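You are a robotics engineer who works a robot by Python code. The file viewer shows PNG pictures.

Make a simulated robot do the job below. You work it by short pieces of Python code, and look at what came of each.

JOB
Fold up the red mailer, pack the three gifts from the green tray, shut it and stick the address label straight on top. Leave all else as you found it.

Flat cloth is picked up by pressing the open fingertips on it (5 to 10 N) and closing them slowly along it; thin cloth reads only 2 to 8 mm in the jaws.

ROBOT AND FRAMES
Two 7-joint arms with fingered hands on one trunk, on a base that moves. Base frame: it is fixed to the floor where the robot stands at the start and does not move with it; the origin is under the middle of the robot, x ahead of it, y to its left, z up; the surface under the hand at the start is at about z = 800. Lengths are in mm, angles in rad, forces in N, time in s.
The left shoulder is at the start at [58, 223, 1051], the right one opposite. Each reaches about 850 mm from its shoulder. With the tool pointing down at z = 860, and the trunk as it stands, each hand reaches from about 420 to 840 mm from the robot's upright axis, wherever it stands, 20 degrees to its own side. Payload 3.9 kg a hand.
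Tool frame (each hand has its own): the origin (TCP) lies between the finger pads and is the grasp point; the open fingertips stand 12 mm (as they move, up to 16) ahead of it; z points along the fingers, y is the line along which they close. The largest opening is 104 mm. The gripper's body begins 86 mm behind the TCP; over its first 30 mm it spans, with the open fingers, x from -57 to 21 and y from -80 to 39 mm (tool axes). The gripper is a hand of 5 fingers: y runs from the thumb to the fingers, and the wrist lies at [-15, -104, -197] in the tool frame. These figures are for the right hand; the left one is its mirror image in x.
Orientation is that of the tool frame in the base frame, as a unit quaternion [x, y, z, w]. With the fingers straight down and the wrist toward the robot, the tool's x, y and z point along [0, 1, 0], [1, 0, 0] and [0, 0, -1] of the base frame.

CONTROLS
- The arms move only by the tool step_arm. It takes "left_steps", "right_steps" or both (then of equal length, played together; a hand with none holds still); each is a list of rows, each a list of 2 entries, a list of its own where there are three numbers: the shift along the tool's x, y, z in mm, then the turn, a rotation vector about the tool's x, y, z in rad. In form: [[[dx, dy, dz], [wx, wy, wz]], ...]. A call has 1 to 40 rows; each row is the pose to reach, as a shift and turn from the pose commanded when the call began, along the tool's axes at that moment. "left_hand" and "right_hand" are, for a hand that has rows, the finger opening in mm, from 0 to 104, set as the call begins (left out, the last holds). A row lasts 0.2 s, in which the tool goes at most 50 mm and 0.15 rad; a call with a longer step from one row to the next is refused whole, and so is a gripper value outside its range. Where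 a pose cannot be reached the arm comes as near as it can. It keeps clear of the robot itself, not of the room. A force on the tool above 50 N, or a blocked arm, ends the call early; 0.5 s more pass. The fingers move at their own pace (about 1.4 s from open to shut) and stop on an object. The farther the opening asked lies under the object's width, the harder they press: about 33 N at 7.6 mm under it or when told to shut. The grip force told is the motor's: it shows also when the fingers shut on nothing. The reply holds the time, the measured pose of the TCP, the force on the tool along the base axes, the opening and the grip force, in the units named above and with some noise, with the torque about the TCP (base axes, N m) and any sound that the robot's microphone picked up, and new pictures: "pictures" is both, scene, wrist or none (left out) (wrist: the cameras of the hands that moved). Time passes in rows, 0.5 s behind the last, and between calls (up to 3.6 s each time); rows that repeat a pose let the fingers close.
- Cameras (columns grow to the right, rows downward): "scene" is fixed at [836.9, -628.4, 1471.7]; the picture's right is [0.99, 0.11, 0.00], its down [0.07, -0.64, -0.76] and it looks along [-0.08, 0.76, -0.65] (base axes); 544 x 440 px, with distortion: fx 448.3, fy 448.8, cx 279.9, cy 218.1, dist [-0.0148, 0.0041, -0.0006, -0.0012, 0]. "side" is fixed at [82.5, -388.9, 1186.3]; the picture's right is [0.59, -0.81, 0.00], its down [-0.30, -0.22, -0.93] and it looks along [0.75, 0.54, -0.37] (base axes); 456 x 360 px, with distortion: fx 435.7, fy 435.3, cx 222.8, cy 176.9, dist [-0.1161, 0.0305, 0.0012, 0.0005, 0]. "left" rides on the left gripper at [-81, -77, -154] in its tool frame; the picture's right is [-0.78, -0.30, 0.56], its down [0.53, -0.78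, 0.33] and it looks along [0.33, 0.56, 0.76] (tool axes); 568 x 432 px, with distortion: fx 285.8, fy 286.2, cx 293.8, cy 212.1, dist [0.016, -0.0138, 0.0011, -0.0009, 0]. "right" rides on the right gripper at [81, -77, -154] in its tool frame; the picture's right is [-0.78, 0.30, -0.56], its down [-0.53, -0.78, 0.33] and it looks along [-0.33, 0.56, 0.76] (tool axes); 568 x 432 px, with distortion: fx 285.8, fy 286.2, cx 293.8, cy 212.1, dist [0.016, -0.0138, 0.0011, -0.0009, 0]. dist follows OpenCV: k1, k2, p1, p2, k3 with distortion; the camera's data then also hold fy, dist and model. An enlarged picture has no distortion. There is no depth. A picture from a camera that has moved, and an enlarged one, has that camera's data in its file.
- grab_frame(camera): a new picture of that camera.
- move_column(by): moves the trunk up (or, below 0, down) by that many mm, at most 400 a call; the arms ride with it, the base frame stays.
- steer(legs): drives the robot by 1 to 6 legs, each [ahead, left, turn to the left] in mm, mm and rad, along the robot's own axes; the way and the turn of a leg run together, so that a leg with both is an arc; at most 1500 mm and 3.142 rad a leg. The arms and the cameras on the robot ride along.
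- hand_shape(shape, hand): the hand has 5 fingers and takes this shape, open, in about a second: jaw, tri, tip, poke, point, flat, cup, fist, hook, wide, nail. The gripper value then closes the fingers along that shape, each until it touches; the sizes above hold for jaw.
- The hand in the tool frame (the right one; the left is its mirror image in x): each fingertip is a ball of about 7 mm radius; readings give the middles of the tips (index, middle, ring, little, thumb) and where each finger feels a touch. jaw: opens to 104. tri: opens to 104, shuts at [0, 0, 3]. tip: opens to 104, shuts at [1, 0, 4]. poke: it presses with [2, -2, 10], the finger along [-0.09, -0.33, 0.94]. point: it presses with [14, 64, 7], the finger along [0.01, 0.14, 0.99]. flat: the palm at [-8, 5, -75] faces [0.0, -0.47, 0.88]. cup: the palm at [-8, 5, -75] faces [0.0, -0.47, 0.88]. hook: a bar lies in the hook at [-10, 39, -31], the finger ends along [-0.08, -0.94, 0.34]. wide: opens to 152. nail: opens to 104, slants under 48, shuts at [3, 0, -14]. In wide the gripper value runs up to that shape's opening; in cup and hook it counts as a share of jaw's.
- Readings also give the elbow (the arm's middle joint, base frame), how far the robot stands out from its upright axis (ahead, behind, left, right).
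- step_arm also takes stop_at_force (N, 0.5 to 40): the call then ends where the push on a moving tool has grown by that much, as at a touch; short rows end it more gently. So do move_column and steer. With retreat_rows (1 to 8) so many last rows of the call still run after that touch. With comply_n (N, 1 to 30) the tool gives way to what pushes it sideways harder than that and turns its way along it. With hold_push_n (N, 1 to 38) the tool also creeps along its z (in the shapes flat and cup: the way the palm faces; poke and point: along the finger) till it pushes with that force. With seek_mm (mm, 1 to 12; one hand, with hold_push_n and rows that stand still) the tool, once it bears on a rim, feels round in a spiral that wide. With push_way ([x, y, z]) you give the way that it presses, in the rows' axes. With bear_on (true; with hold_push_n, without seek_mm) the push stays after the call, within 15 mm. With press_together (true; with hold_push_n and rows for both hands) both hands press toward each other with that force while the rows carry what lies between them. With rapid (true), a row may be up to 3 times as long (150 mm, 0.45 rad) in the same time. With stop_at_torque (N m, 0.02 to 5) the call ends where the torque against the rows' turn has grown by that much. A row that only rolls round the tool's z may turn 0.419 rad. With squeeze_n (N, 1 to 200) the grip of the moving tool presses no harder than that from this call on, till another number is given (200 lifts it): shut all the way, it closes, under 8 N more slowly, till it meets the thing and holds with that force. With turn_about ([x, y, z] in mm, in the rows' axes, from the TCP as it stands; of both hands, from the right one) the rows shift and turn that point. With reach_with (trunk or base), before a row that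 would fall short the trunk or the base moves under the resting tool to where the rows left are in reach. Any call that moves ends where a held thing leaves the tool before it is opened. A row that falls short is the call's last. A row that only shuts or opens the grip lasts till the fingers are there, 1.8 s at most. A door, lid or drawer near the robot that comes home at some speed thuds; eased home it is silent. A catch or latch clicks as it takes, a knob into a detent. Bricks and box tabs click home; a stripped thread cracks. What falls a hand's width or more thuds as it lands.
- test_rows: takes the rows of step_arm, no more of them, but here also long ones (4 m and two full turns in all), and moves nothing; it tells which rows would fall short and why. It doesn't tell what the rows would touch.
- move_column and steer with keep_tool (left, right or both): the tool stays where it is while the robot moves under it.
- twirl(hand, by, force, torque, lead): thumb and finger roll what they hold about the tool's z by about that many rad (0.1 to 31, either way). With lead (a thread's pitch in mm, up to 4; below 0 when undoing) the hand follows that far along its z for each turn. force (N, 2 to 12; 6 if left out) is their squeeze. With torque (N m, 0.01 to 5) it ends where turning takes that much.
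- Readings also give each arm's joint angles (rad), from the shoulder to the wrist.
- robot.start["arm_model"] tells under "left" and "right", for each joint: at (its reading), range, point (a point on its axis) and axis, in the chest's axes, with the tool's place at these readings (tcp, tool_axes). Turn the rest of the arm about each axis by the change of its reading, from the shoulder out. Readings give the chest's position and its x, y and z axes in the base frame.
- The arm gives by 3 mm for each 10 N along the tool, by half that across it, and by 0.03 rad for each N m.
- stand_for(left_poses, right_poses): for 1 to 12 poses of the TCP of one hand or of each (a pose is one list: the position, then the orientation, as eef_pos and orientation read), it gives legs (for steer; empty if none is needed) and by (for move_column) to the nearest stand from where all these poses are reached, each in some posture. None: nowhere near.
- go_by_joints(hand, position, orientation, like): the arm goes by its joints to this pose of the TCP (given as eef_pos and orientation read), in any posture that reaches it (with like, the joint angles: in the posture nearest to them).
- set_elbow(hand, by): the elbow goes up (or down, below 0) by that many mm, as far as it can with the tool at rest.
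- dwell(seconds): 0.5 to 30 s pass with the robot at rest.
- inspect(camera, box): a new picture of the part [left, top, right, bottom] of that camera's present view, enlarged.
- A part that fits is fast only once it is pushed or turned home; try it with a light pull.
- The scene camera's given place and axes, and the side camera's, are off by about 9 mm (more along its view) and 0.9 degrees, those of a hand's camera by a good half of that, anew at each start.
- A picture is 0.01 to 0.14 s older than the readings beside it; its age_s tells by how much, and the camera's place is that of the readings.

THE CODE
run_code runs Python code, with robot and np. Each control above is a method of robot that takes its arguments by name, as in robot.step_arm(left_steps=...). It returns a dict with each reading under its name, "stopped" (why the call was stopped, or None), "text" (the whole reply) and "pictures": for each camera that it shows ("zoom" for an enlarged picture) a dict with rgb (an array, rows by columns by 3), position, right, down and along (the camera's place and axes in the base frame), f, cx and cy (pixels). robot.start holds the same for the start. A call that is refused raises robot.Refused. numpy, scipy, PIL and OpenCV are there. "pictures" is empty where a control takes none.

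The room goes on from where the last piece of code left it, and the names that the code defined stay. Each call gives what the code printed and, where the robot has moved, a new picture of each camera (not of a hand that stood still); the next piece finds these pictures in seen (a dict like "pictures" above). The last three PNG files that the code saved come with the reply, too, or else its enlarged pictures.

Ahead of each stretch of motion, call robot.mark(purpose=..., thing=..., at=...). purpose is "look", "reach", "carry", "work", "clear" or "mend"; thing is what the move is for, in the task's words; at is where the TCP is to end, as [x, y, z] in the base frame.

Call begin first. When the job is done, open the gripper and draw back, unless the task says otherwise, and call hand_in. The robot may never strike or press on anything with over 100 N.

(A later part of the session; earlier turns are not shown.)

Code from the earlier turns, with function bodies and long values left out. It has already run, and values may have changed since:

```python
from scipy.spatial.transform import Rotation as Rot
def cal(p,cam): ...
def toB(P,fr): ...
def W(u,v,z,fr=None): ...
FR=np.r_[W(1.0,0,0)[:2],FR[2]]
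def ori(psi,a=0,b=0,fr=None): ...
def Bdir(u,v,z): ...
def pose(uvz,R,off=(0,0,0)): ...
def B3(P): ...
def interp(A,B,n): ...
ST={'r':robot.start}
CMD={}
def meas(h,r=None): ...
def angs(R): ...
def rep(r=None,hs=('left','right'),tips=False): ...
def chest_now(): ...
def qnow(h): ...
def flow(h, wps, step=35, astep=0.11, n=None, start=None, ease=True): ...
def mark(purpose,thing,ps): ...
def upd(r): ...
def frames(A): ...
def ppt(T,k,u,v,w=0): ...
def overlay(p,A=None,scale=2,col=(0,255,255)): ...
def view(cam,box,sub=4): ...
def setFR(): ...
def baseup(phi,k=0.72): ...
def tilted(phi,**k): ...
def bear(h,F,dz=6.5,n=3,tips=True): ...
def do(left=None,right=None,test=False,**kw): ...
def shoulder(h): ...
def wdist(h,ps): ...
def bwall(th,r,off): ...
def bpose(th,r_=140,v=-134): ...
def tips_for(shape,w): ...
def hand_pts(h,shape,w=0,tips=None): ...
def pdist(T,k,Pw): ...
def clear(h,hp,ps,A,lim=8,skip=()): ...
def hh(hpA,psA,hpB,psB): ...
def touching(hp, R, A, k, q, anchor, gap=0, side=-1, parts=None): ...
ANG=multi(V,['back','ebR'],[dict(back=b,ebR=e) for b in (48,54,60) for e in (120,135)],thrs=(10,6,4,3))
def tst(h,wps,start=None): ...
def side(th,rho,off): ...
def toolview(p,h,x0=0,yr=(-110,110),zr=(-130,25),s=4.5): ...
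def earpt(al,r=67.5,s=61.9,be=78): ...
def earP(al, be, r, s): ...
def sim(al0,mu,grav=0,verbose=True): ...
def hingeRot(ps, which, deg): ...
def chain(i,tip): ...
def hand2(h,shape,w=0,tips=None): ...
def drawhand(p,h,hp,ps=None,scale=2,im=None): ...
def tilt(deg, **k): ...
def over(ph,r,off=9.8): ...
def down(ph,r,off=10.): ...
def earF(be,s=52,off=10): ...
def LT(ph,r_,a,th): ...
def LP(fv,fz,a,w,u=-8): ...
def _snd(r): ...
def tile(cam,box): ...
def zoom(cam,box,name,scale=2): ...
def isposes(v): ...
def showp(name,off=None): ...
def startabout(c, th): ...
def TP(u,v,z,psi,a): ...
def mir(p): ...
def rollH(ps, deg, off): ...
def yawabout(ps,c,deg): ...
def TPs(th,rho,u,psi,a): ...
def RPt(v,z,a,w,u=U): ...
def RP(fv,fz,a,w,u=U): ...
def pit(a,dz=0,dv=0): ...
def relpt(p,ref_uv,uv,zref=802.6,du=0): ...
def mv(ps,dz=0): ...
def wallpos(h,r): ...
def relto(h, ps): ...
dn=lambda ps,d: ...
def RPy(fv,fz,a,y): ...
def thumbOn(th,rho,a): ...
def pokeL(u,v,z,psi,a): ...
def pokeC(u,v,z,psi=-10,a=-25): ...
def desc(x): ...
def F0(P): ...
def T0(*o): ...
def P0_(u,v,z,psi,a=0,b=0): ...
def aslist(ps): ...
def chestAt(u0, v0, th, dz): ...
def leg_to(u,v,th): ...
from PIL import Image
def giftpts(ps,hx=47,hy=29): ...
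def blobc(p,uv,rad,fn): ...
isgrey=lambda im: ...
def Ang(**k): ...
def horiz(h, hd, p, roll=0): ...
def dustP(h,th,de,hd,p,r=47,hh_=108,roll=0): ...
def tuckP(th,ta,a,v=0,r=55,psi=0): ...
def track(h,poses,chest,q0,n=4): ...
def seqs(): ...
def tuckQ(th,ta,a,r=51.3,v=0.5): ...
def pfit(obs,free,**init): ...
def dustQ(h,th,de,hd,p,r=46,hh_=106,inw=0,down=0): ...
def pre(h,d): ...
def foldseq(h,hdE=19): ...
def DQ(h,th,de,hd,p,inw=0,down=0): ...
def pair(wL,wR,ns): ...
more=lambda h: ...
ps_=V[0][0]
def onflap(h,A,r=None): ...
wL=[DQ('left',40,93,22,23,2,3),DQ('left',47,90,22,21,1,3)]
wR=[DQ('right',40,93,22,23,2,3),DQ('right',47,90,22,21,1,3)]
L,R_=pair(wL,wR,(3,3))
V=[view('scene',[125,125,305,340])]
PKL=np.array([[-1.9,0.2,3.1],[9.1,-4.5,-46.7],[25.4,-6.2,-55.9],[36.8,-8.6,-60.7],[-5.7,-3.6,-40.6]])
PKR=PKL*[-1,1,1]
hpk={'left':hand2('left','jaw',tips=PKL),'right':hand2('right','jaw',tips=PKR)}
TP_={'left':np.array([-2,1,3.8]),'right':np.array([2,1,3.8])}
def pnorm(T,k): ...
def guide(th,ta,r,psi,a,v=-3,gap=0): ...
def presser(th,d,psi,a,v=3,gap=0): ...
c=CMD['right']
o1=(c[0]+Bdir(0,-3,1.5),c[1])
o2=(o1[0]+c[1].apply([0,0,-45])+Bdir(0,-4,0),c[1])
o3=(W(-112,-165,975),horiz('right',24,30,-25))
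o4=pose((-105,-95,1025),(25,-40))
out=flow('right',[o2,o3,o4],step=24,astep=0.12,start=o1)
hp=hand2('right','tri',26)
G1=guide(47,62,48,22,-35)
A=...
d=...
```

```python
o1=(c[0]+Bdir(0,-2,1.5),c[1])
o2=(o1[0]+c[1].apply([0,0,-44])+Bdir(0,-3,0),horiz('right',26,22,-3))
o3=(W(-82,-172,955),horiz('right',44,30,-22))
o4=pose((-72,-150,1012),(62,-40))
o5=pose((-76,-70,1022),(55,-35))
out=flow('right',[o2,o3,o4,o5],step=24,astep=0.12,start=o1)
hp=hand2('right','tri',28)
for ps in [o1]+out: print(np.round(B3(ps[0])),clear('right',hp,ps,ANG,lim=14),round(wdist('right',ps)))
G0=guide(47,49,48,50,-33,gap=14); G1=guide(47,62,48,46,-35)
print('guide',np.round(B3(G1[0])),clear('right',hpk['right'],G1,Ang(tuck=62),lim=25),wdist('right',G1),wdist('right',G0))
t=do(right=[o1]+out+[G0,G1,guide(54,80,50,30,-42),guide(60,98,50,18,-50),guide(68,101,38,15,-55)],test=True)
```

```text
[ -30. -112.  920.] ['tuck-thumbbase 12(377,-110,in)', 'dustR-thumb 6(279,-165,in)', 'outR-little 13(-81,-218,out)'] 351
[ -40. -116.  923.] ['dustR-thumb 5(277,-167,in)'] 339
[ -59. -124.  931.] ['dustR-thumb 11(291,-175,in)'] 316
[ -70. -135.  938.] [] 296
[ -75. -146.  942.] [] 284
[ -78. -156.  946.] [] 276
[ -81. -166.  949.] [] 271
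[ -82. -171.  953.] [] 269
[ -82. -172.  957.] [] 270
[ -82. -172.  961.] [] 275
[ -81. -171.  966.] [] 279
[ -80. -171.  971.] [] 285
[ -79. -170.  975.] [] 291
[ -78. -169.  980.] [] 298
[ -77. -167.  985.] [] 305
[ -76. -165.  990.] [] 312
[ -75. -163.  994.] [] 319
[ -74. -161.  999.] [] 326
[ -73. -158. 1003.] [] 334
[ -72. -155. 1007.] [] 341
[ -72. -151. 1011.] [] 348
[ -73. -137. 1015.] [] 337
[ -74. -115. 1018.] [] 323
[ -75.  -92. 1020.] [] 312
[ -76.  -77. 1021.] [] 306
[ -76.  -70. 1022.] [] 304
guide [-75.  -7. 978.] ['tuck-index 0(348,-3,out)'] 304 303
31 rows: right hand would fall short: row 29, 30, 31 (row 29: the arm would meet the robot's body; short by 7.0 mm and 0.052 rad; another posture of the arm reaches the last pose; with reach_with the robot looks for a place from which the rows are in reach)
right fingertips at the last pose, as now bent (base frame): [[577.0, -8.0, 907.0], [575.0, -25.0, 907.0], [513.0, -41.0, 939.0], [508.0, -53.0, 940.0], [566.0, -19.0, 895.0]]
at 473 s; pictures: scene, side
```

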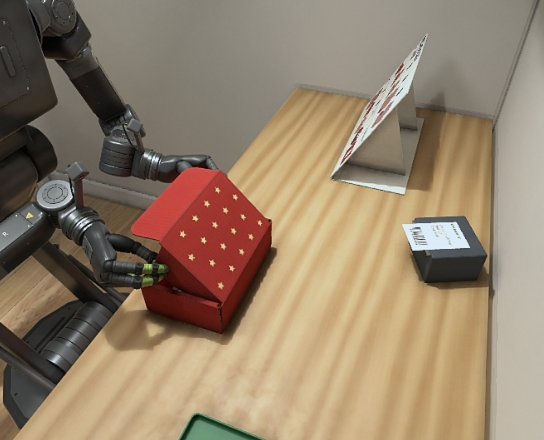

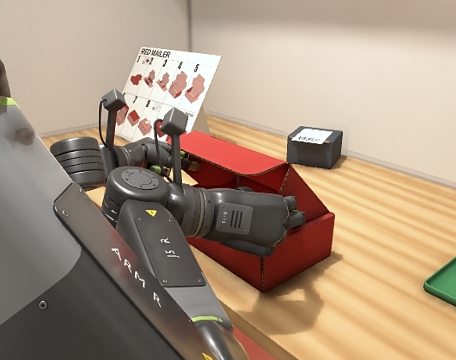

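```python
cl=CMD['left']
l1=(cl[0]+Bdir(0,3.5,0),cl[1])
mark('clear','right dust flap',o2)
r=do(left=interp(cl,l1,3)[-3:],right=[o1]*3,right_hand=28,squeeze_n=5.5,quiet=True)
rep(tips=True)
V=[view('scene',[125,125,305,340])]
Image.fromarray(overlay(V[0][0])).save('a.png')
```

```text
l t 474.8 tcp [-32.2 114.4 921.8] ang [ 68.3  -0.1 -69.3] F [0.8 0.8 2.8] w 0.0 g 5.4 q [0.12, 0.34, -0.8, 2.12, -0.85, -1.36, 2.48]
   tips [[-22.9, 114.0, 929.6], [-32.4, 118.3, 912.3], [-98.7, 136.5, 921.2], [-107.5, 139.0, 911.5], [-32.9, 101.6, 920.4]]
r t 474.8 tcp [ -29.2 -111.4  920.9] ang [-68.   -0.1  69.2] F [0.  0.  0.2] w 29.1 g 0.1 q [0.41, 0.5, -1.14, 2.11, -0.71, -1.61, 2.71]
   tips [[-15.8, -128.7, 926.3], [-20.2, -130.2, 910.9], [-88.8, -128.0, 917.4], [-98.4, -130.5, 908.8], [-36.0, -90.5, 918.8]]
   > left_touch: [[-10.5, 0.3, 5.9], -, -, -, [1.1, -8.7, -5.5]]
   > left joints allow a turn about the tool's z of: [6.283, -1.396]
   > right joints allow a turn about the tool's z of: [1.571, -6.283]
at 475 s; pictures: scene, right, side, a.png
```

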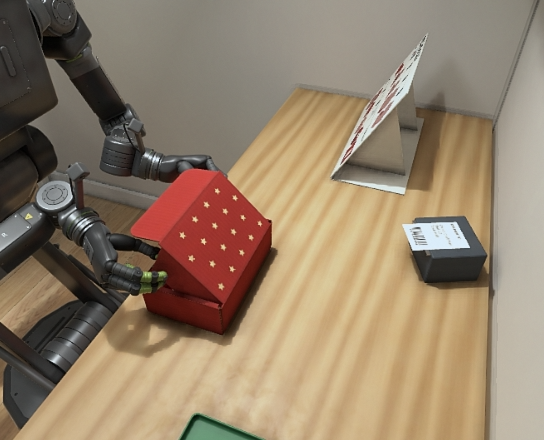

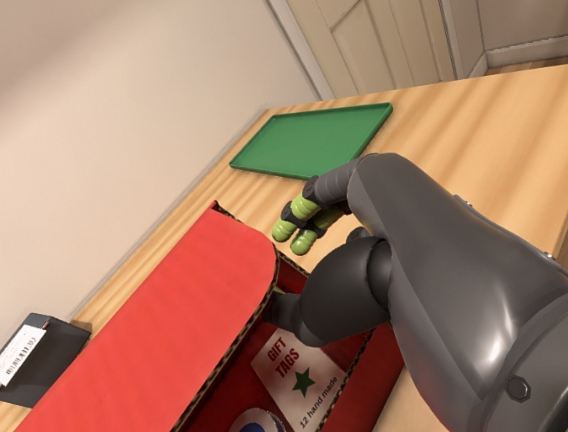

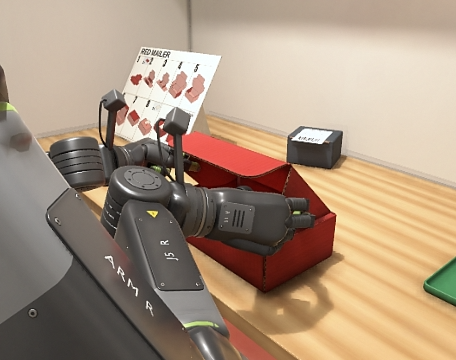

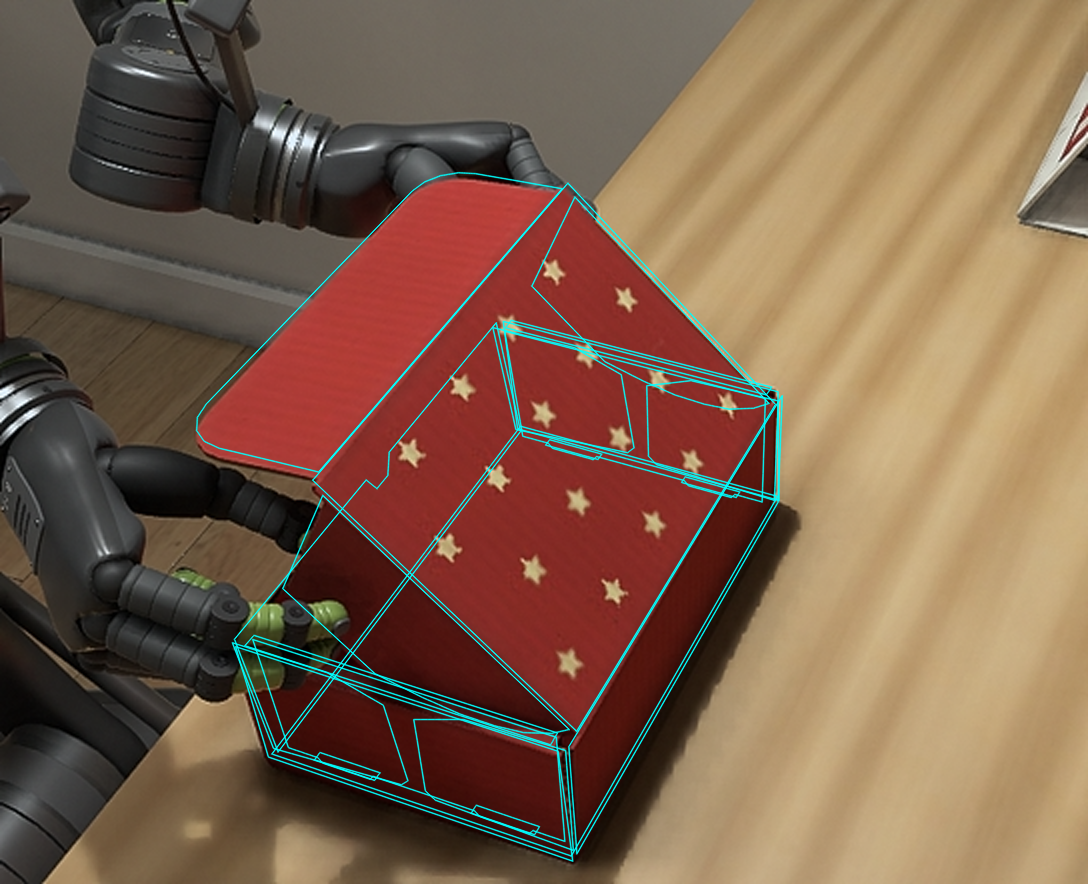

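```python
d=Bdir(0,-2,0); ANG['x']+=d[0]; ANG['y']+=d[1]; ANG['lid']=47.5; setFR()
G0=guide(47.5,49,48,50,-33,gap=12); G1=guide(47.5,62,48,46,-35)
out=flow('right',[o2,o3,o4,o5],step=30,astep=0.135,start=CMD['right'])
mark('reach','tuck flap of the lid',G1)
r=do(right=out,quiet=True)
if not r['stopped']:
    r=robot.hand_shape(shape='poke',hand='right'); upd(r)
    r=do(right=flow('right',[G0],step=24),quiet=True)
rep(tips=True)
V=[view('scene',[125,125,305,340])]
Image.fromarray(overlay(V[0][0])).save('a.png')
```

```text
l t 483.1 tcp [-30.6 113.  922. ] ang [ 68.5  -0.1 -69.4] F [-1.7  1.1  2.9] w 0.0 g 6.1 q [0.13, 0.35, -0.82, 2.11, -0.85, -1.36, 2.49]
   tips [[-21.5, 114.1, 928.9], [-30.8, 116.8, 912.4], [-97.2, 134.9, 921.2], [-106.0, 137.3, 911.6], [-31.3, 101.2, 921.5]]
r t 483.1 tcp [ -77.5   -5.8 1001.6] ang [ 49.7 -33.    0.3] F [-0.1 -0.   0.3] w 0.1 g 0.1 q [0.28, 0.22, -0.36, 2.28, -2.48, 1.2, 2.99]
   tips [[-78.8, -1.9, 1000.0], [-89.2, -34.2, 1038.0], [-81.1, -49.0, 1044.0], [-74.9, -60.6, 1046.9], [-99.1, -20.6, 1034.0]]
   > left_touch: [[-9.9, -0.4, 6.0], -, -, -, [-0.2, -8.3, -4.4]]
   > right joints allow a turn about the tool's z of: [0.175, -5.236]
at 483 s; pictures: scene, right, side, a.png
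```

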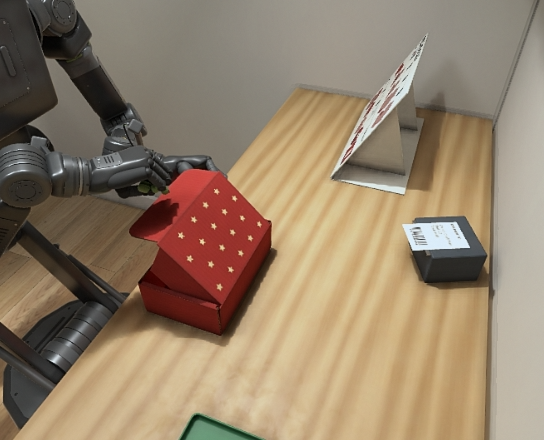

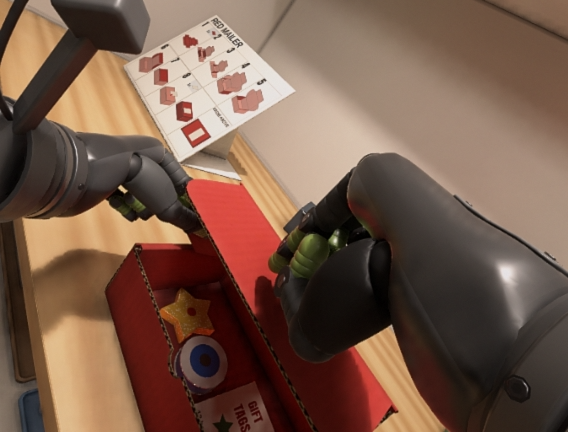

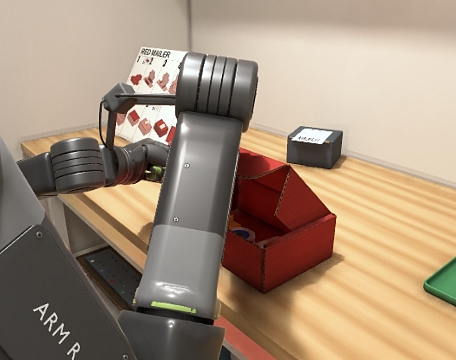

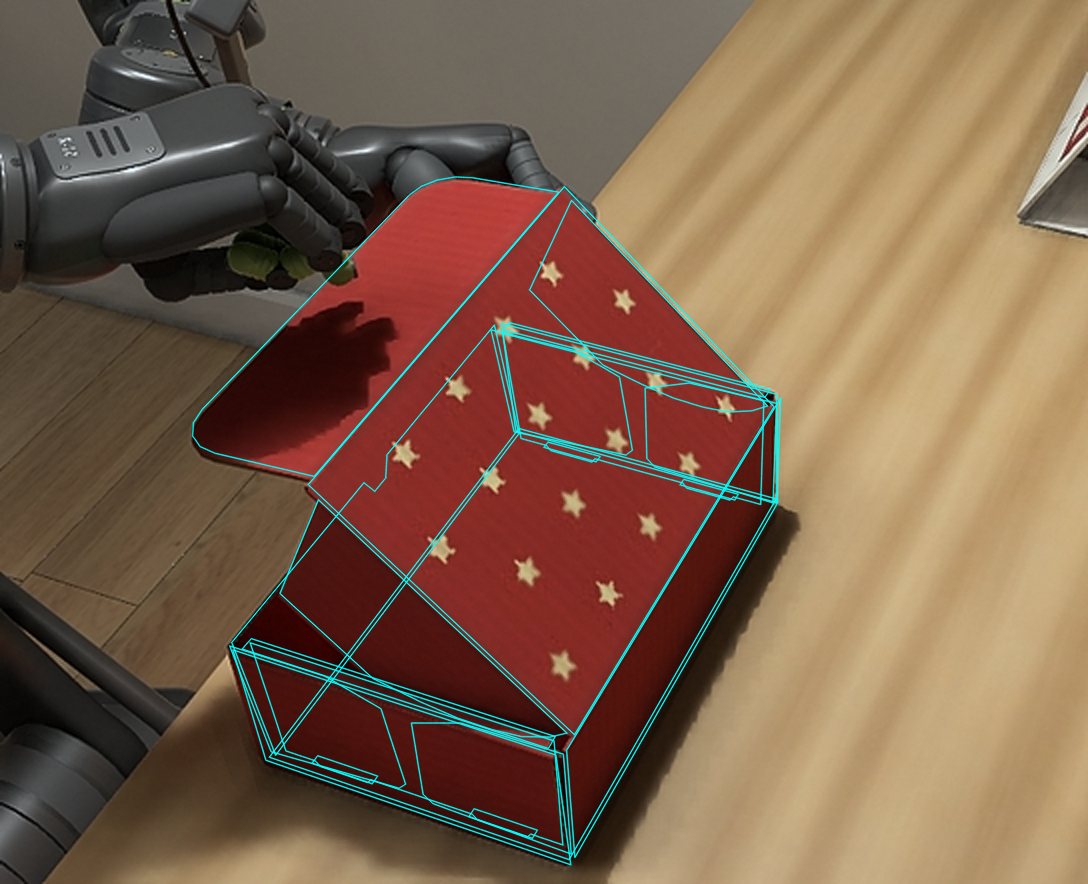

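```python
print(np.round(B3(np.array(ST['r']['right_elbow']))), np.round(B3(np.array(ST['r']['left_elbow']))))
def gseq(psis,As): 
    return [guide(th,ta,r_,ps,a) for (th,ta,r_),ps,a in zip([(47.5,62,48),(54,80,50),(60,98,50),(64,103,46),(68,101,38)],psis,As)]
for psis,As in [((48,48,48,48,48),(-35,-42,-50,-55,-55)),((46,42,40,40,40),(-35,-42,-50,-55,-55)),((46,38,32,32,32),(-35,-42,-50,-55,-55))]:
    print(psis); s=gseq(psis,As)
    t=do(right=flow('right',s,step=15),test=True)
    for o in track('right',[CMD['right']]+s,chest_now(),qnow('right')): print('   ',np.round(o[0],2),round(o[1],1),np.round(o[4]))
```

```text
[-367. -290.  895.] [-427.  318.  893.]
(48, 48, 48, 48, 48)
9 rows: every row is in reach
right fingertips at the last pose, as now bent (base frame): [[572.0, -16.0, 904.0], [541.0, -50.0, 928.0], [543.0, -68.0, 930.0], [544.0, -81.0, 932.0], [537.0, -33.0, 926.0]]
    [ 0.19 -0.06 -0.19  2.28 -2.52  1.38  2.72] 0.0 [-393. -203.  886.]
    [ 0.09 -0.09 -0.18  2.26 -2.53  1.27  2.63] 0.0 [-425. -193.  881.]
    [-0.06 -0.06 -0.15  2.2  -2.35  1.02  2.42] 0.0 [-476. -204.  877.]
    [-0.12  0.04 -0.18  2.07 -2.05  0.74  2.17] 0.0 [-496. -236.  878.]
    [-0.11  0.19 -0.29  1.99 -1.78  0.52  1.99] 0.0 [-491. -283.  882.]
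    [-0.1   0.24 -0.33  1.98 -1.75  0.46  2.  ] 0.0 [-488. -297.  885.]
(46, 42, 40, 40, 40)
9 rows: every row is in reach
right fingertips at the last pose, as now bent (base frame): [[572.0, -16.0, 904.0], [537.0, -45.0, 928.0], [536.0, -63.0, 930.0], [535.0, -77.0, 932.0], [535.0, -28.0, 926.0]]
    [ 0.19 -0.06 -0.19  2.28 -2.52  1.38  2.72] 0.0 [-393. -203.  886.]
    [ 0.08 -0.11 -0.18  2.27 -2.58  1.27  2.63] 0.0 [-431. -185.  881.]
    [-0.13 -0.14 -0.17  2.24 -2.5   0.98  2.44] 0.0 [-496. -177.  881.]
    [-0.21 -0.07 -0.18  2.11 -2.23  0.68  2.2 ] 0.0 [-524. -199.  882.]
    [-0.21  0.04 -0.24  2.04 -1.98  0.49  2.02] 0.0 [-523. -234.  881.]
    [-0.21  0.06 -0.26  2.03 -1.97  0.47  2.02] 0.0 [-523. -240.  881.]
(46, 38, 32, 32, 32)
9 rows: every row is in reach
right fingertips at the last pose, as now bent (base frame): [[572.0, -16.0, 904.0], [533.0, -40.0, 928.0], [530.0, -58.0, 930.0], [527.0, -71.0, 932.0], [534.0, -23.0, 926.0]]
    [ 0.19 -0.06 -0.19  2.28 -2.52  1.38  2.72] 0.0 [-393. -203.  886.]
    [ 0.08 -0.11 -0.18  2.27 -2.58  1.27  2.63] 0.0 [-431. -185.  881.]
    [-0.17 -0.2  -0.18  2.26 -2.59  0.95  2.44] 0.0 [-510. -157.  886.]
    [-0.29 -0.2  -0.19  2.14 -2.39  0.6   2.2 ] 0.0 [-548. -158.  893.]
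    [-0.29 -0.1  -0.23  2.07 -2.14  0.43  2.02] 0.0 [-549. -191.  888.]
    [-0.29 -0.1  -0.23  2.06 -2.12  0.42  2.01] 0.0 [-551. -191.  888.]
at 483 s; pictures: scene, side
```

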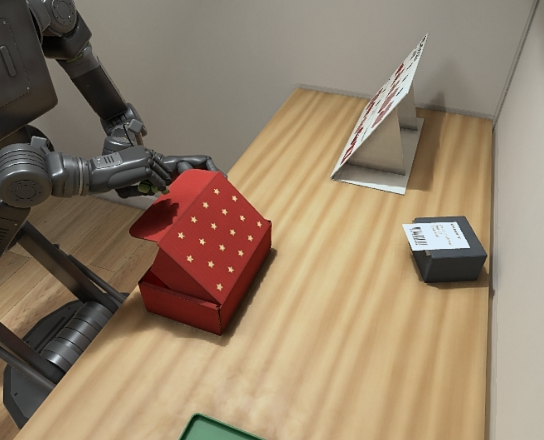

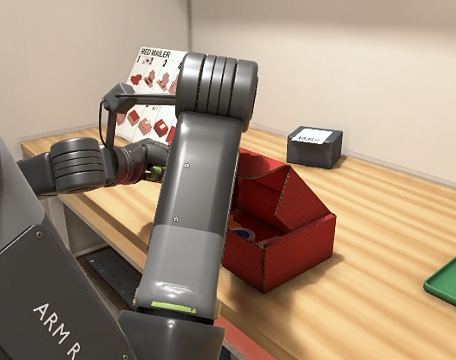

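```python
d=Bdir(-1.2,-0.5,0); ANG['x']+=d[0]; ANG['y']+=d[1]; ANG['th']-=0.4; setFR()
G1=guide(48,64,48,46,-35)
mark('work','tuck flap of the lid',G1)
r=do(right=flow('right',[G1],step=9),quiet=True)
rep()
cl=CMD['left']; l1=(cl[0]+Bdir(0,-1,0),cl[1])
if not r['stopped']:
    mark('clear','left dust flap',l1)
    r=do(left=[l1]*2,left_hand=28,quiet=True)
    rep(tips=True)
V=[view('scene',[125,125,305,340])]
Image.fromarray(overlay(V[0][0],Ang(lid=48,tuck=64))).save('a.png')
```

```text
l t 484.6 tcp [-31.6 114.1 919.9] ang [ 68.8  -0.1 -69.3] F [-0.3 -1.6  1.7] w 0.0 g 5.7 q [0.12, 0.35, -0.82, 2.11, -0.85, -1.36, 2.49]
r t 484.6 tcp [-76.7  -6.5 976. ] ang [ 46.1 -34.9  -0.2] F [-0.4  0.6  0.9] w 0.1 g 0.0 q [0.15, 0.2, -0.37, 2.29, -2.59, 1.08, 2.96]
   > left_touch: [[-10.2, -0.7, 6.6], -, -, -, [0.3, -8.2, -4.0]]
   > right_touch: [[-3.2, 3.3, 10.1], -, -, -, -]
   > right joints allow a turn about the tool's z of: [0.175, -5.236]
l t 487.4 tcp [-29.5 112.1 918.8] ang [ 68.5  -0.1 -69.2] F [ 0.7 -0.2 -0.7] w 28.5 g 0.1 q [0.13, 0.34, -0.82, 2.1, -0.85, -1.36, 2.49]
   tips [[-14.6, 129.2, 926.0], [-21.1, 131.3, 909.0], [-89.5, 128.3, 915.6], [-97.6, 129.5, 907.1], [-34.2, 90.6, 917.9]]
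r t 487.4 tcp [-76.9  -6.7 976. ] ang [ 46.1 -34.9  -0.2] F [-1.4 -0.2  0.9] w 0.1 g 0.0 q [0.15, 0.2, -0.37, 2.29, -2.59, 1.08, 2.96]
   tips [[-76.6, -3.6, 974.8], [-91.4, -34.8, 1011.4], [-84.6, -50.3, 1017.4], [-79.3, -62.4, 1020.1], [-100.3, -20.6, 1007.5]]
   > right_touch: [[-1.7, 2.4, 10.3], -, -, -, -]
   > left joints allow a turn about the tool's z of: [6.283, -1.396]
at 487 s; pictures: scene, right, left, side, a.png
```

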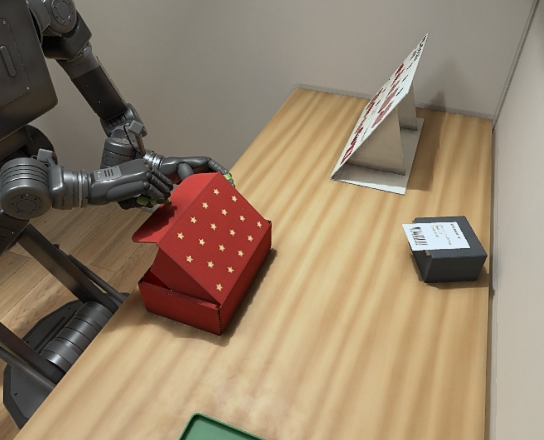

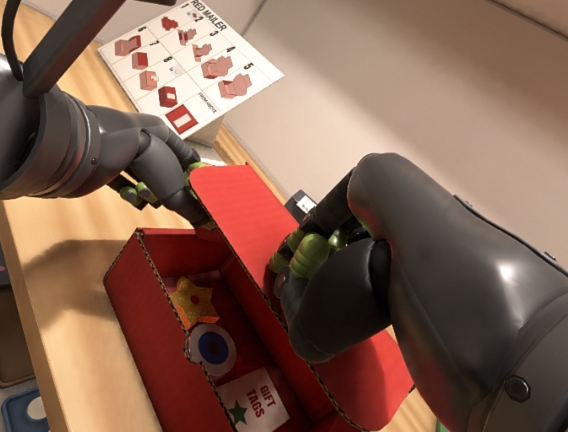

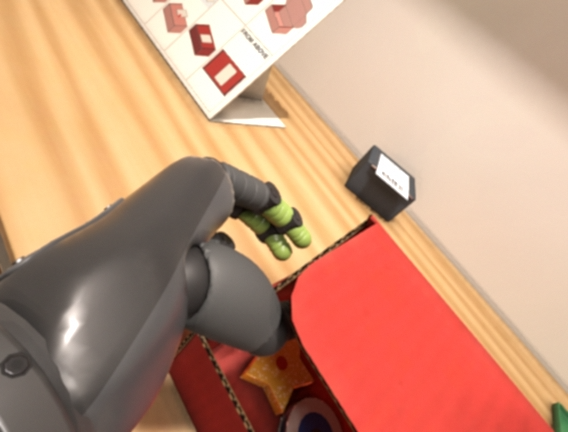

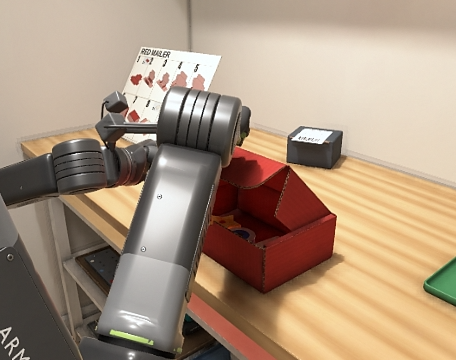

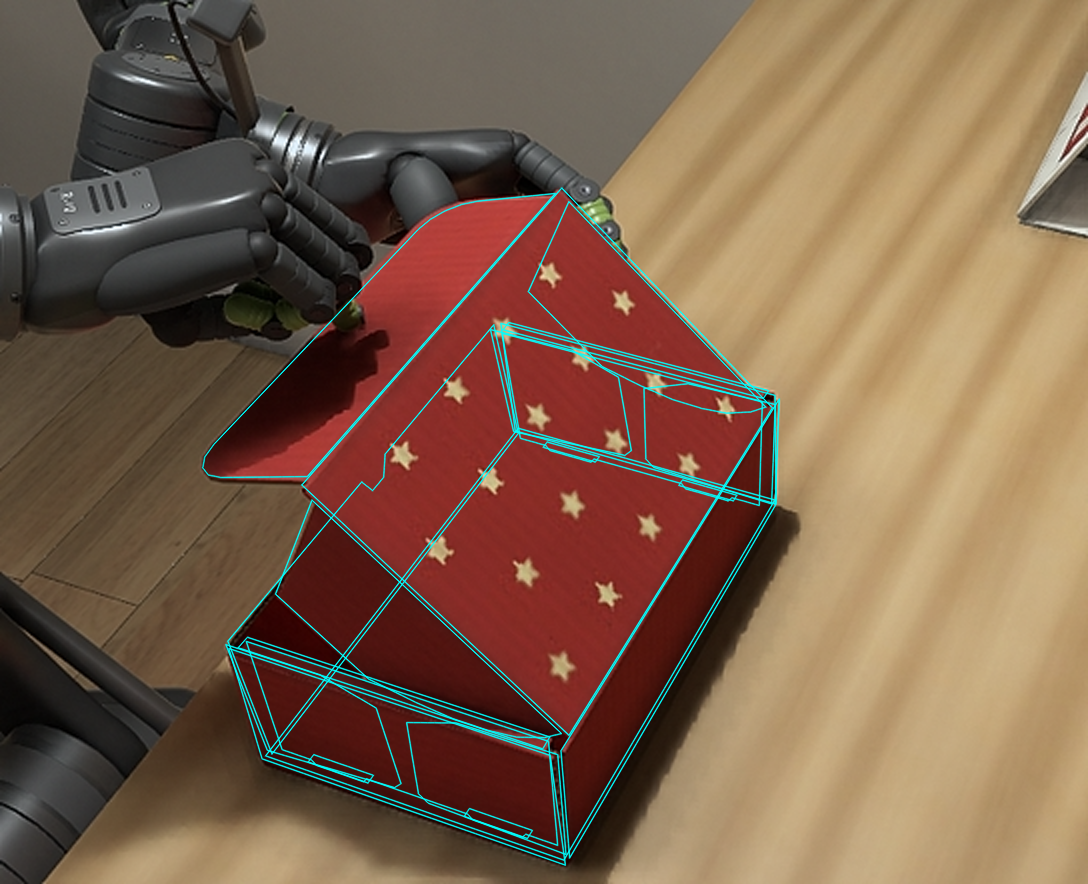

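```python
ANG.update(lid=48,tuck=64)
c=CMD['left']
m2=(c[0]+c[1].apply([0,0,-44])+Bdir(0,3,-5),horiz('left',26,21,-2))
m3=(W(-78,170,945),horiz('left',42,28,-12))
m4=(W(-35,200,985),horiz('left',58,48,-25))
outL=flow('left',[m2,m3,m4],step=26,astep=0.13)
hp=hand2('left','tri',28)
for ps in outL: print(np.round(B3(ps[0])),clear('left',hp,ps,ANG,lim=14),round(wdist('left',ps)))
H0=presser(48,45,-35,12,gap=40); H1=presser(48,45,-30,15,gap=0)
m5=pose((30,110,1000),(-45,0))
rest=flow('left',[m5,H0],step=30,astep=0.13,start=m4)
for ps in rest: print(np.round(B3(ps[0])),angs(ps[1]),clear('left',hpk['left'],ps,ANG,lim=20),round(wdist('left',ps)))
for o in track('left',[c,m2,m3,m4,m5,H0,H1,presser(68,45,-30,10),presser(92,45,-30,5)],chest_now(),qnow('left'),n=6): print('   ',np.round(o[0],2),round(o[1],1),np.round(o[4]))
t=do(left=outL+rest+[H1,presser(68,45,-30,10)],test=True)
```

```text
[-40. 119. 921.] ['tuck-thumbbase 8(380,114,in)', 'dustL-thumb 3(276,167,in)'] 338
[-60. 127. 926.] ['dustL-thumb 10(290,177,in)'] 316
[-71. 139. 932.] [] 298
[-75. 150. 936.] [] 285
[-77. 161. 940.] [] 277
[-78. 170. 945.] [] 273
[-76. 178. 951.] [] 270
[-70. 185. 958.] [] 272
[-61. 191. 967.] [] 278
[-49. 196. 975.] [] 289
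[-39. 199. 982.] [] 300
[-35. 200. 985.] [] 305
[-33. 199. 987.] [  9.7 -16.6 -36.9] [] 310
[-28. 196. 991.] [  3.3 -16.7 -32.3] [] 320
[-23. 191. 994.] [ -3.1 -16.2 -27.6] [] 331
[-17. 184. 996.] [ -9.5 -15.3 -23.1] [] 343
[-11. 175. 998.] [-15.7 -13.8 -18.7] [] 356
[ -4. 164. 999.] [-21.7 -12.  -14.6] [] 370
[  4. 153. 999.] [-27.5  -9.7 -10.7] [] 385
[  11.  140. 1000.] [-33.1  -7.1  -7.1] [] 401
[  20.  127. 1000.] [-38.5  -4.1  -3.7] [] 418
[  28.  113. 1000.] [-43.8  -0.8  -0.7] [] 436
[ 40.  92. 996.] [-42.7   2.7  -0.2] [] 457
[ 51.  70. 985.] [-40.5   5.5  -0.3] [] 477
[ 61.  48. 972.] [-38.6   7.8  -0.2] [] 497
[ 71.  26. 959.] [-36.8   9.9  -0.2] [] 518
[ 78.  11. 950.] [-35.5  11.4  -0.1] [] 534
[ 81.   5. 946.] [-35.  12.  -0.] [] 541
    [-0.09  0.07 -0.53  2.1  -0.93 -1.06  2.24] 0.0 [-493.  231.  877.]
    [-0.25  0.13 -0.45  2.26 -0.85 -0.93  2.12] 0.0 [-543.  250.  886.]
    [-0.29  0.44 -0.22  2.38 -0.23 -0.75  1.68] 0.0 [-546.  352.  915.]
    [ 0.19  1.03 -0.36  2.26  0.53 -0.77  1.31] 0.0 [-429.  495. 1036.]
    [ 1.19  0.67 -1.04  1.73  1.21 -1.24  0.13] 0.0 [-226.  411. 1110.]
    [ 1.33  0.23 -1.28  1.21  1.12 -1.28  0.31] 0.0 [-160.  278. 1129.]
    [ 1.32  0.26 -1.37  1.3   1.11 -1.28  0.49] 0.0 [-162.  286. 1124.]
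    [ 1.29  0.33 -1.4   1.45  1.02 -1.2   0.59] 0.0 [-171.  309. 1114.]
    [ 1.22  0.38 -1.4   1.54  0.89 -1.13  0.66] 0.0 [-183.  325. 1095.]
30 rows: every row is in reach
left fingertips at the last pose, as now bent (base frame): [[692.0, -64.0, 900.0], [705.0, -51.0, 900.0], [704.0, -28.0, 964.0], [711.0, -19.0, 969.0], [669.0, -27.0, 908.0]]
at 487 s; pictures: scene, side
```

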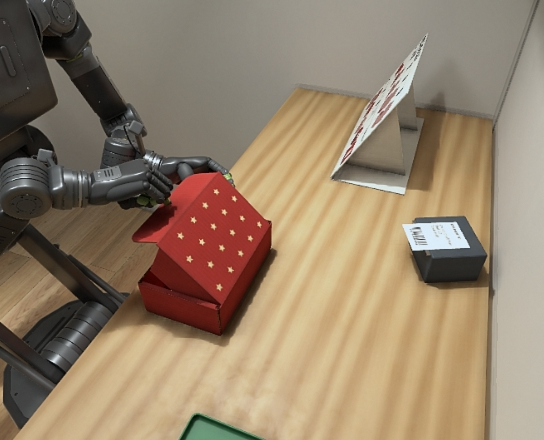

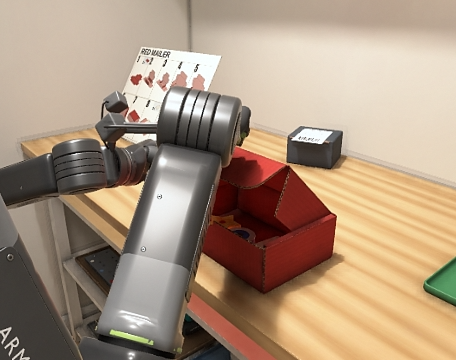

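```python
m2=(c[0]+Bdir(-42,7,8),horiz('left',24,21,-1))
m3=(W(-80,165,942),horiz('left',38,28,-10))
m4=(W(-28,200,985),horiz('left',56,50,-25))
outL=flow('left',[m2,m3,m4],step=26,astep=0.13)
for ps in outL[:6]: print(np.round(B3(ps[0])),clear('left',hp,ps,ANG,lim=12),round(wdist('left',ps)))
mark('reach','lid of the mailer',H1)
r=do(left=outL,quiet=True)
rep(); print(np.round(B3(np.array(r['left_elbow']))))
```

```text
[-41. 115. 920.] ['tuck-thumbbase 6(381,111,in)', 'dustL-thumb 6(277,168,in)'] 340
[-64. 119. 924.] [] 320
[-74. 128. 929.] [] 301
[-78. 143. 934.] [] 285
[-80. 160. 939.] [] 274
[-79. 170. 945.] [] 267
l t 490.3 tcp [-29.  200.4 985.8] ang [ 14.5 -15.8 -37.3] F [-0.3 -0.5  0.5] w 28.4 g 0.1 q [0.59, 1.22, -0.85, 2.27, 0.35, -0.75, 1.69]
r t 490.3 tcp [-76.   -5.7 976.3] ang [ 46.2 -34.7  -0.2] F [-0.9 -0.7  1.5] w 0.1 g 0.0 q [0.15, 0.2, -0.37, 2.29, -2.59, 1.08, 2.96]
   > right_touch: [[-2.5, 1.7, 10.7], -, -, -, -]
   > left joints allow a turn about the tool's z of: [5.934, -1.92]
[-396.  517. 1103.]
at 490 s; pictures: scene, left, side
```

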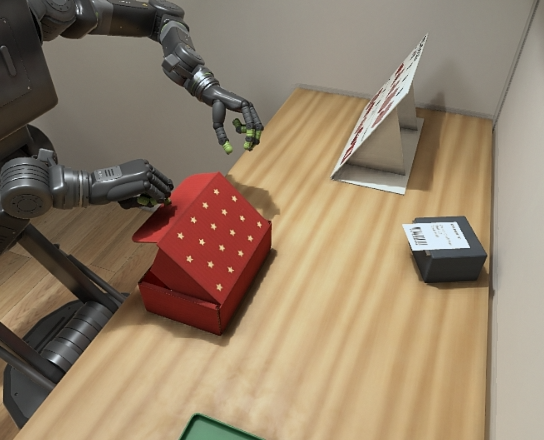

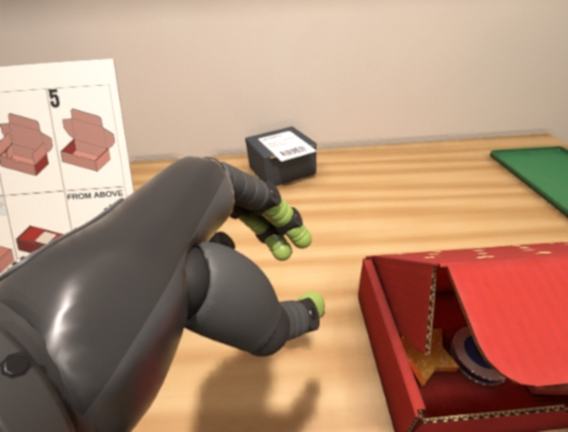

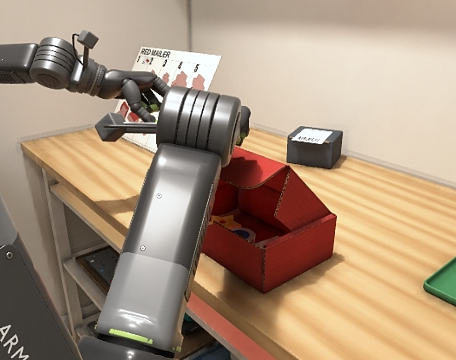

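```python
LAB6=cal(robot.inspect(camera='left',box=[232,115,332,191])['pictures']['zoom'],'left')
LEFT7=cal(robot.inspect(camera='left',box=[330,230,568,432])['pictures']['zoom'],'left')
r=robot.hand_shape(shape='poke',hand='left'); upd(r)
H0=presser(48,45,-30,15,gap=8)
rest=flow('left',[pose((35,105,1000),(-42,2)),presser(48,45,-33,12,gap=45),H0],step=32,astep=0.135)
for ps in rest[-6:]: print(np.round(B3(ps[0])),clear('left',hpk['left'],ps,ANG,lim=20))
r=do(left=rest,quiet=True)
rep(tips=True)
V=[view('scene',[125,125,305,340])]
Image.fromarray(overlay(V[0][0])).save('a.png'); Image.fromarray(overlay(LEFT7)).save('b.png')
```

```text
[ 55.  66. 991.] []
[ 68.  41. 980.] []
[ 79.  17. 966.] []
[ 82.   5. 943.] []
[ 66.   5. 929.] ['lid-index 17(196,3,out)']
[ 59.   5. 923.] ['lid-index 8(197,3,out)']
l t 496.4 tcp [ 58.6   3.3 925.8] ang [-30.   14.8   0.2] F [-0.3  0.2 -0.5] w 0.0 g 0.1 q [1.34, 0.26, -1.36, 1.31, 1.11, -1.3, 0.5]
   tips [[57.2, 1.7, 922.6], [69.9, 6.4, 971.7], [77.2, 21.1, 980.7], [83.9, 30.4, 988.1], [61.8, -5.2, 966.2]]
r t 496.4 tcp [-76.   -7.6 974.5] ang [ 46.1 -34.8  -0.1] F [-0.8 -1.6  2.3] w 0.1 g 0.1 q [0.15, 0.2, -0.37, 2.29, -2.59, 1.08, 2.96]
   tips [[-75.7, -4.5, 973.3], [-90.4, -35.7, 1010.0], [-83.6, -51.2, 1015.9], [-78.2, -63.3, 1018.7], [-99.3, -21.5, 1006.1]]
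   > right_touch: [[-3.4, 2.6, 9.8], -, -, -, -]
   > left joints allow a turn about the tool's z of: [1.222, -1.745]
at 496 s; pictures: scene, left, side, a.png, b.png
```

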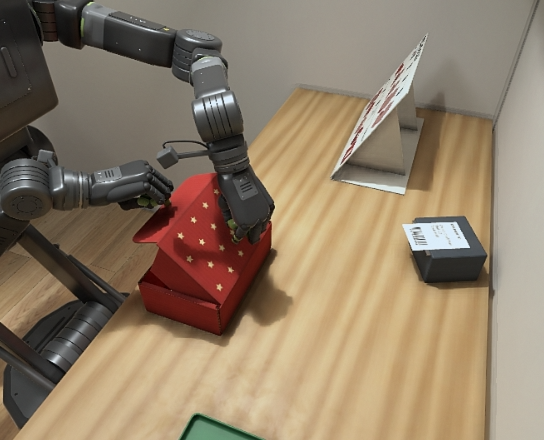

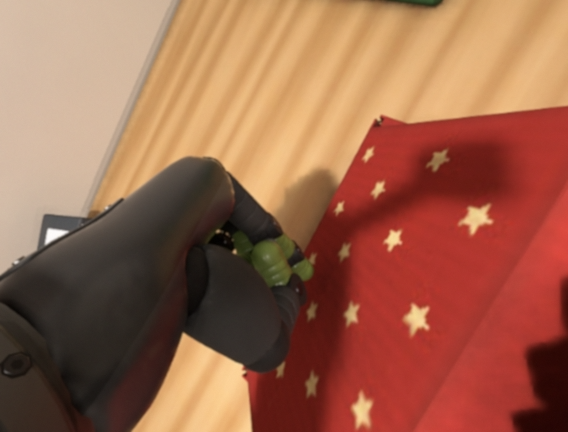

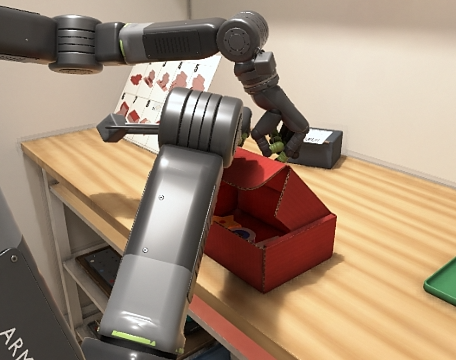

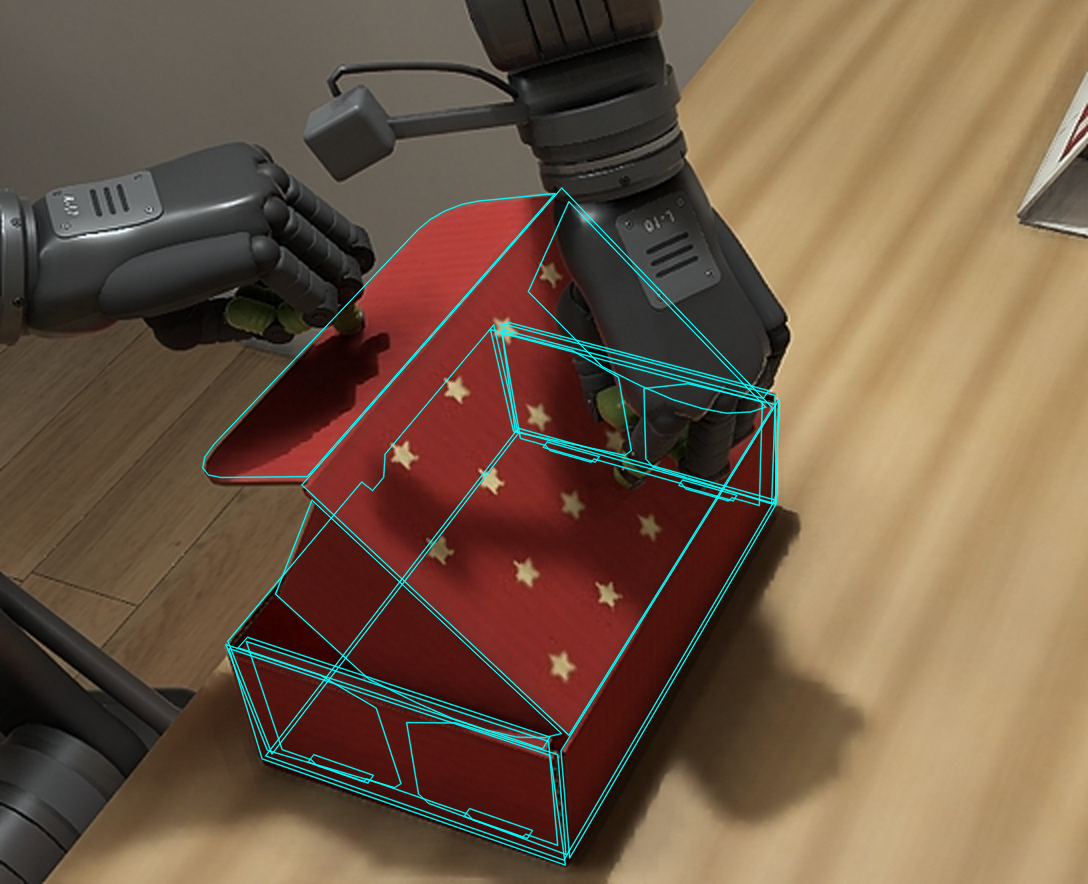

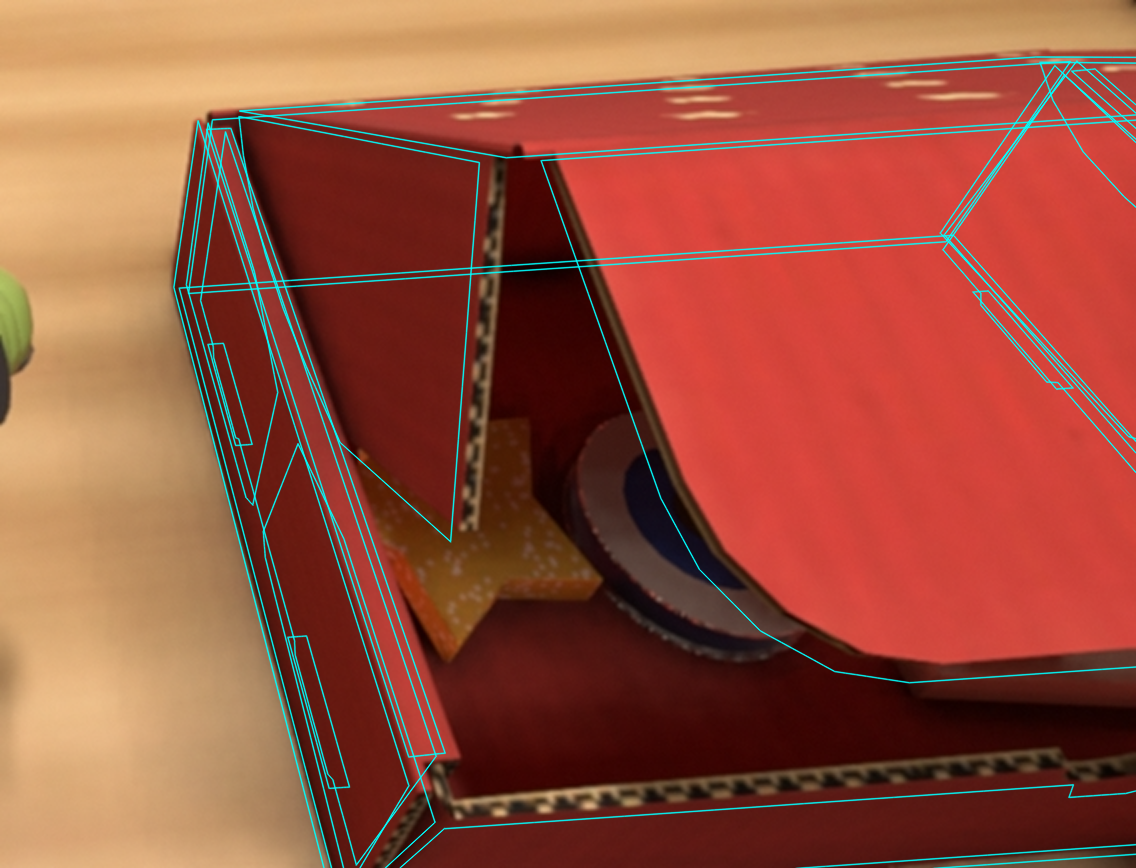

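```python
wL=[presser(49,45,-30,15,gap=-1),presser(52.5,45,-30,14,gap=-2),presser(56,45,-30,13,gap=-2.5)]
wR=[guide(49,66,48,45,-36),guide(52,76,49,41,-41,gap=-1),guide(56,87,50,36,-47,gap=-2)]
L,R_=pair(wL,wR,(2,3,3))
mark('work','lid and tuck flap',presser(90,45,-30,5))
r=do(left=L,right=R_,quiet=True)
rep(tips=True); print(np.round(B3(CMD['left'][0]),1),np.round(B3(CMD['right'][0]),1))
V=[view('scene',[125,160,290,340]),view('right',[60,140,400,432])]
A=Ang(lid=56,tuck=87)
for v,n in zip(V,'ab'): Image.fromarray(overlay(v[0],A)).save(n+'.png')
```

```text
l t 498.7 tcp [ 47.1   3.1 912.7] ang [-30.   12.9   0. ] F [-0.7 -0.  -0.3] w 0.0 g 0.0 q [1.3, 0.29, -1.37, 1.39, 1.06, -1.27, 0.55]
   tips [[45.8, 1.4, 909.5], [57.2, 7.1, 958.9], [64.2, 22.0, 967.7], [70.6, 31.4, 975.2], [49.2, -4.6, 953.4]]
r t 498.7 tcp [-80.4  -5.9 932.6] ang [ 36.  -46.9   0.2] F [-1.2  0.2  2. ] w 0.1 g 0.1 q [-0.18, 0.06, -0.34, 2.22, -2.66, 0.61, 2.7]
   tips [[-88.8, -6.7, 927.0], [-104.9, -35.3, 960.9], [-101.6, -52.4, 965.3], [-98.8, -65.4, 966.9], [-110.6, -19.3, 958.0]]
   > right_touch: [[-0.8, -7.2, 6.1], -, -, -, -]
   > left joints allow a turn about the tool's z of: [1.396, -1.92]
   > right joints allow a turn about the tool's z of: [0.175, -5.236]
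[ 47.1   4.8 911.3] [-79.3  -6.7 931.1]
at 499 s; pictures: scene, right, left, side, a.png, b.png
```

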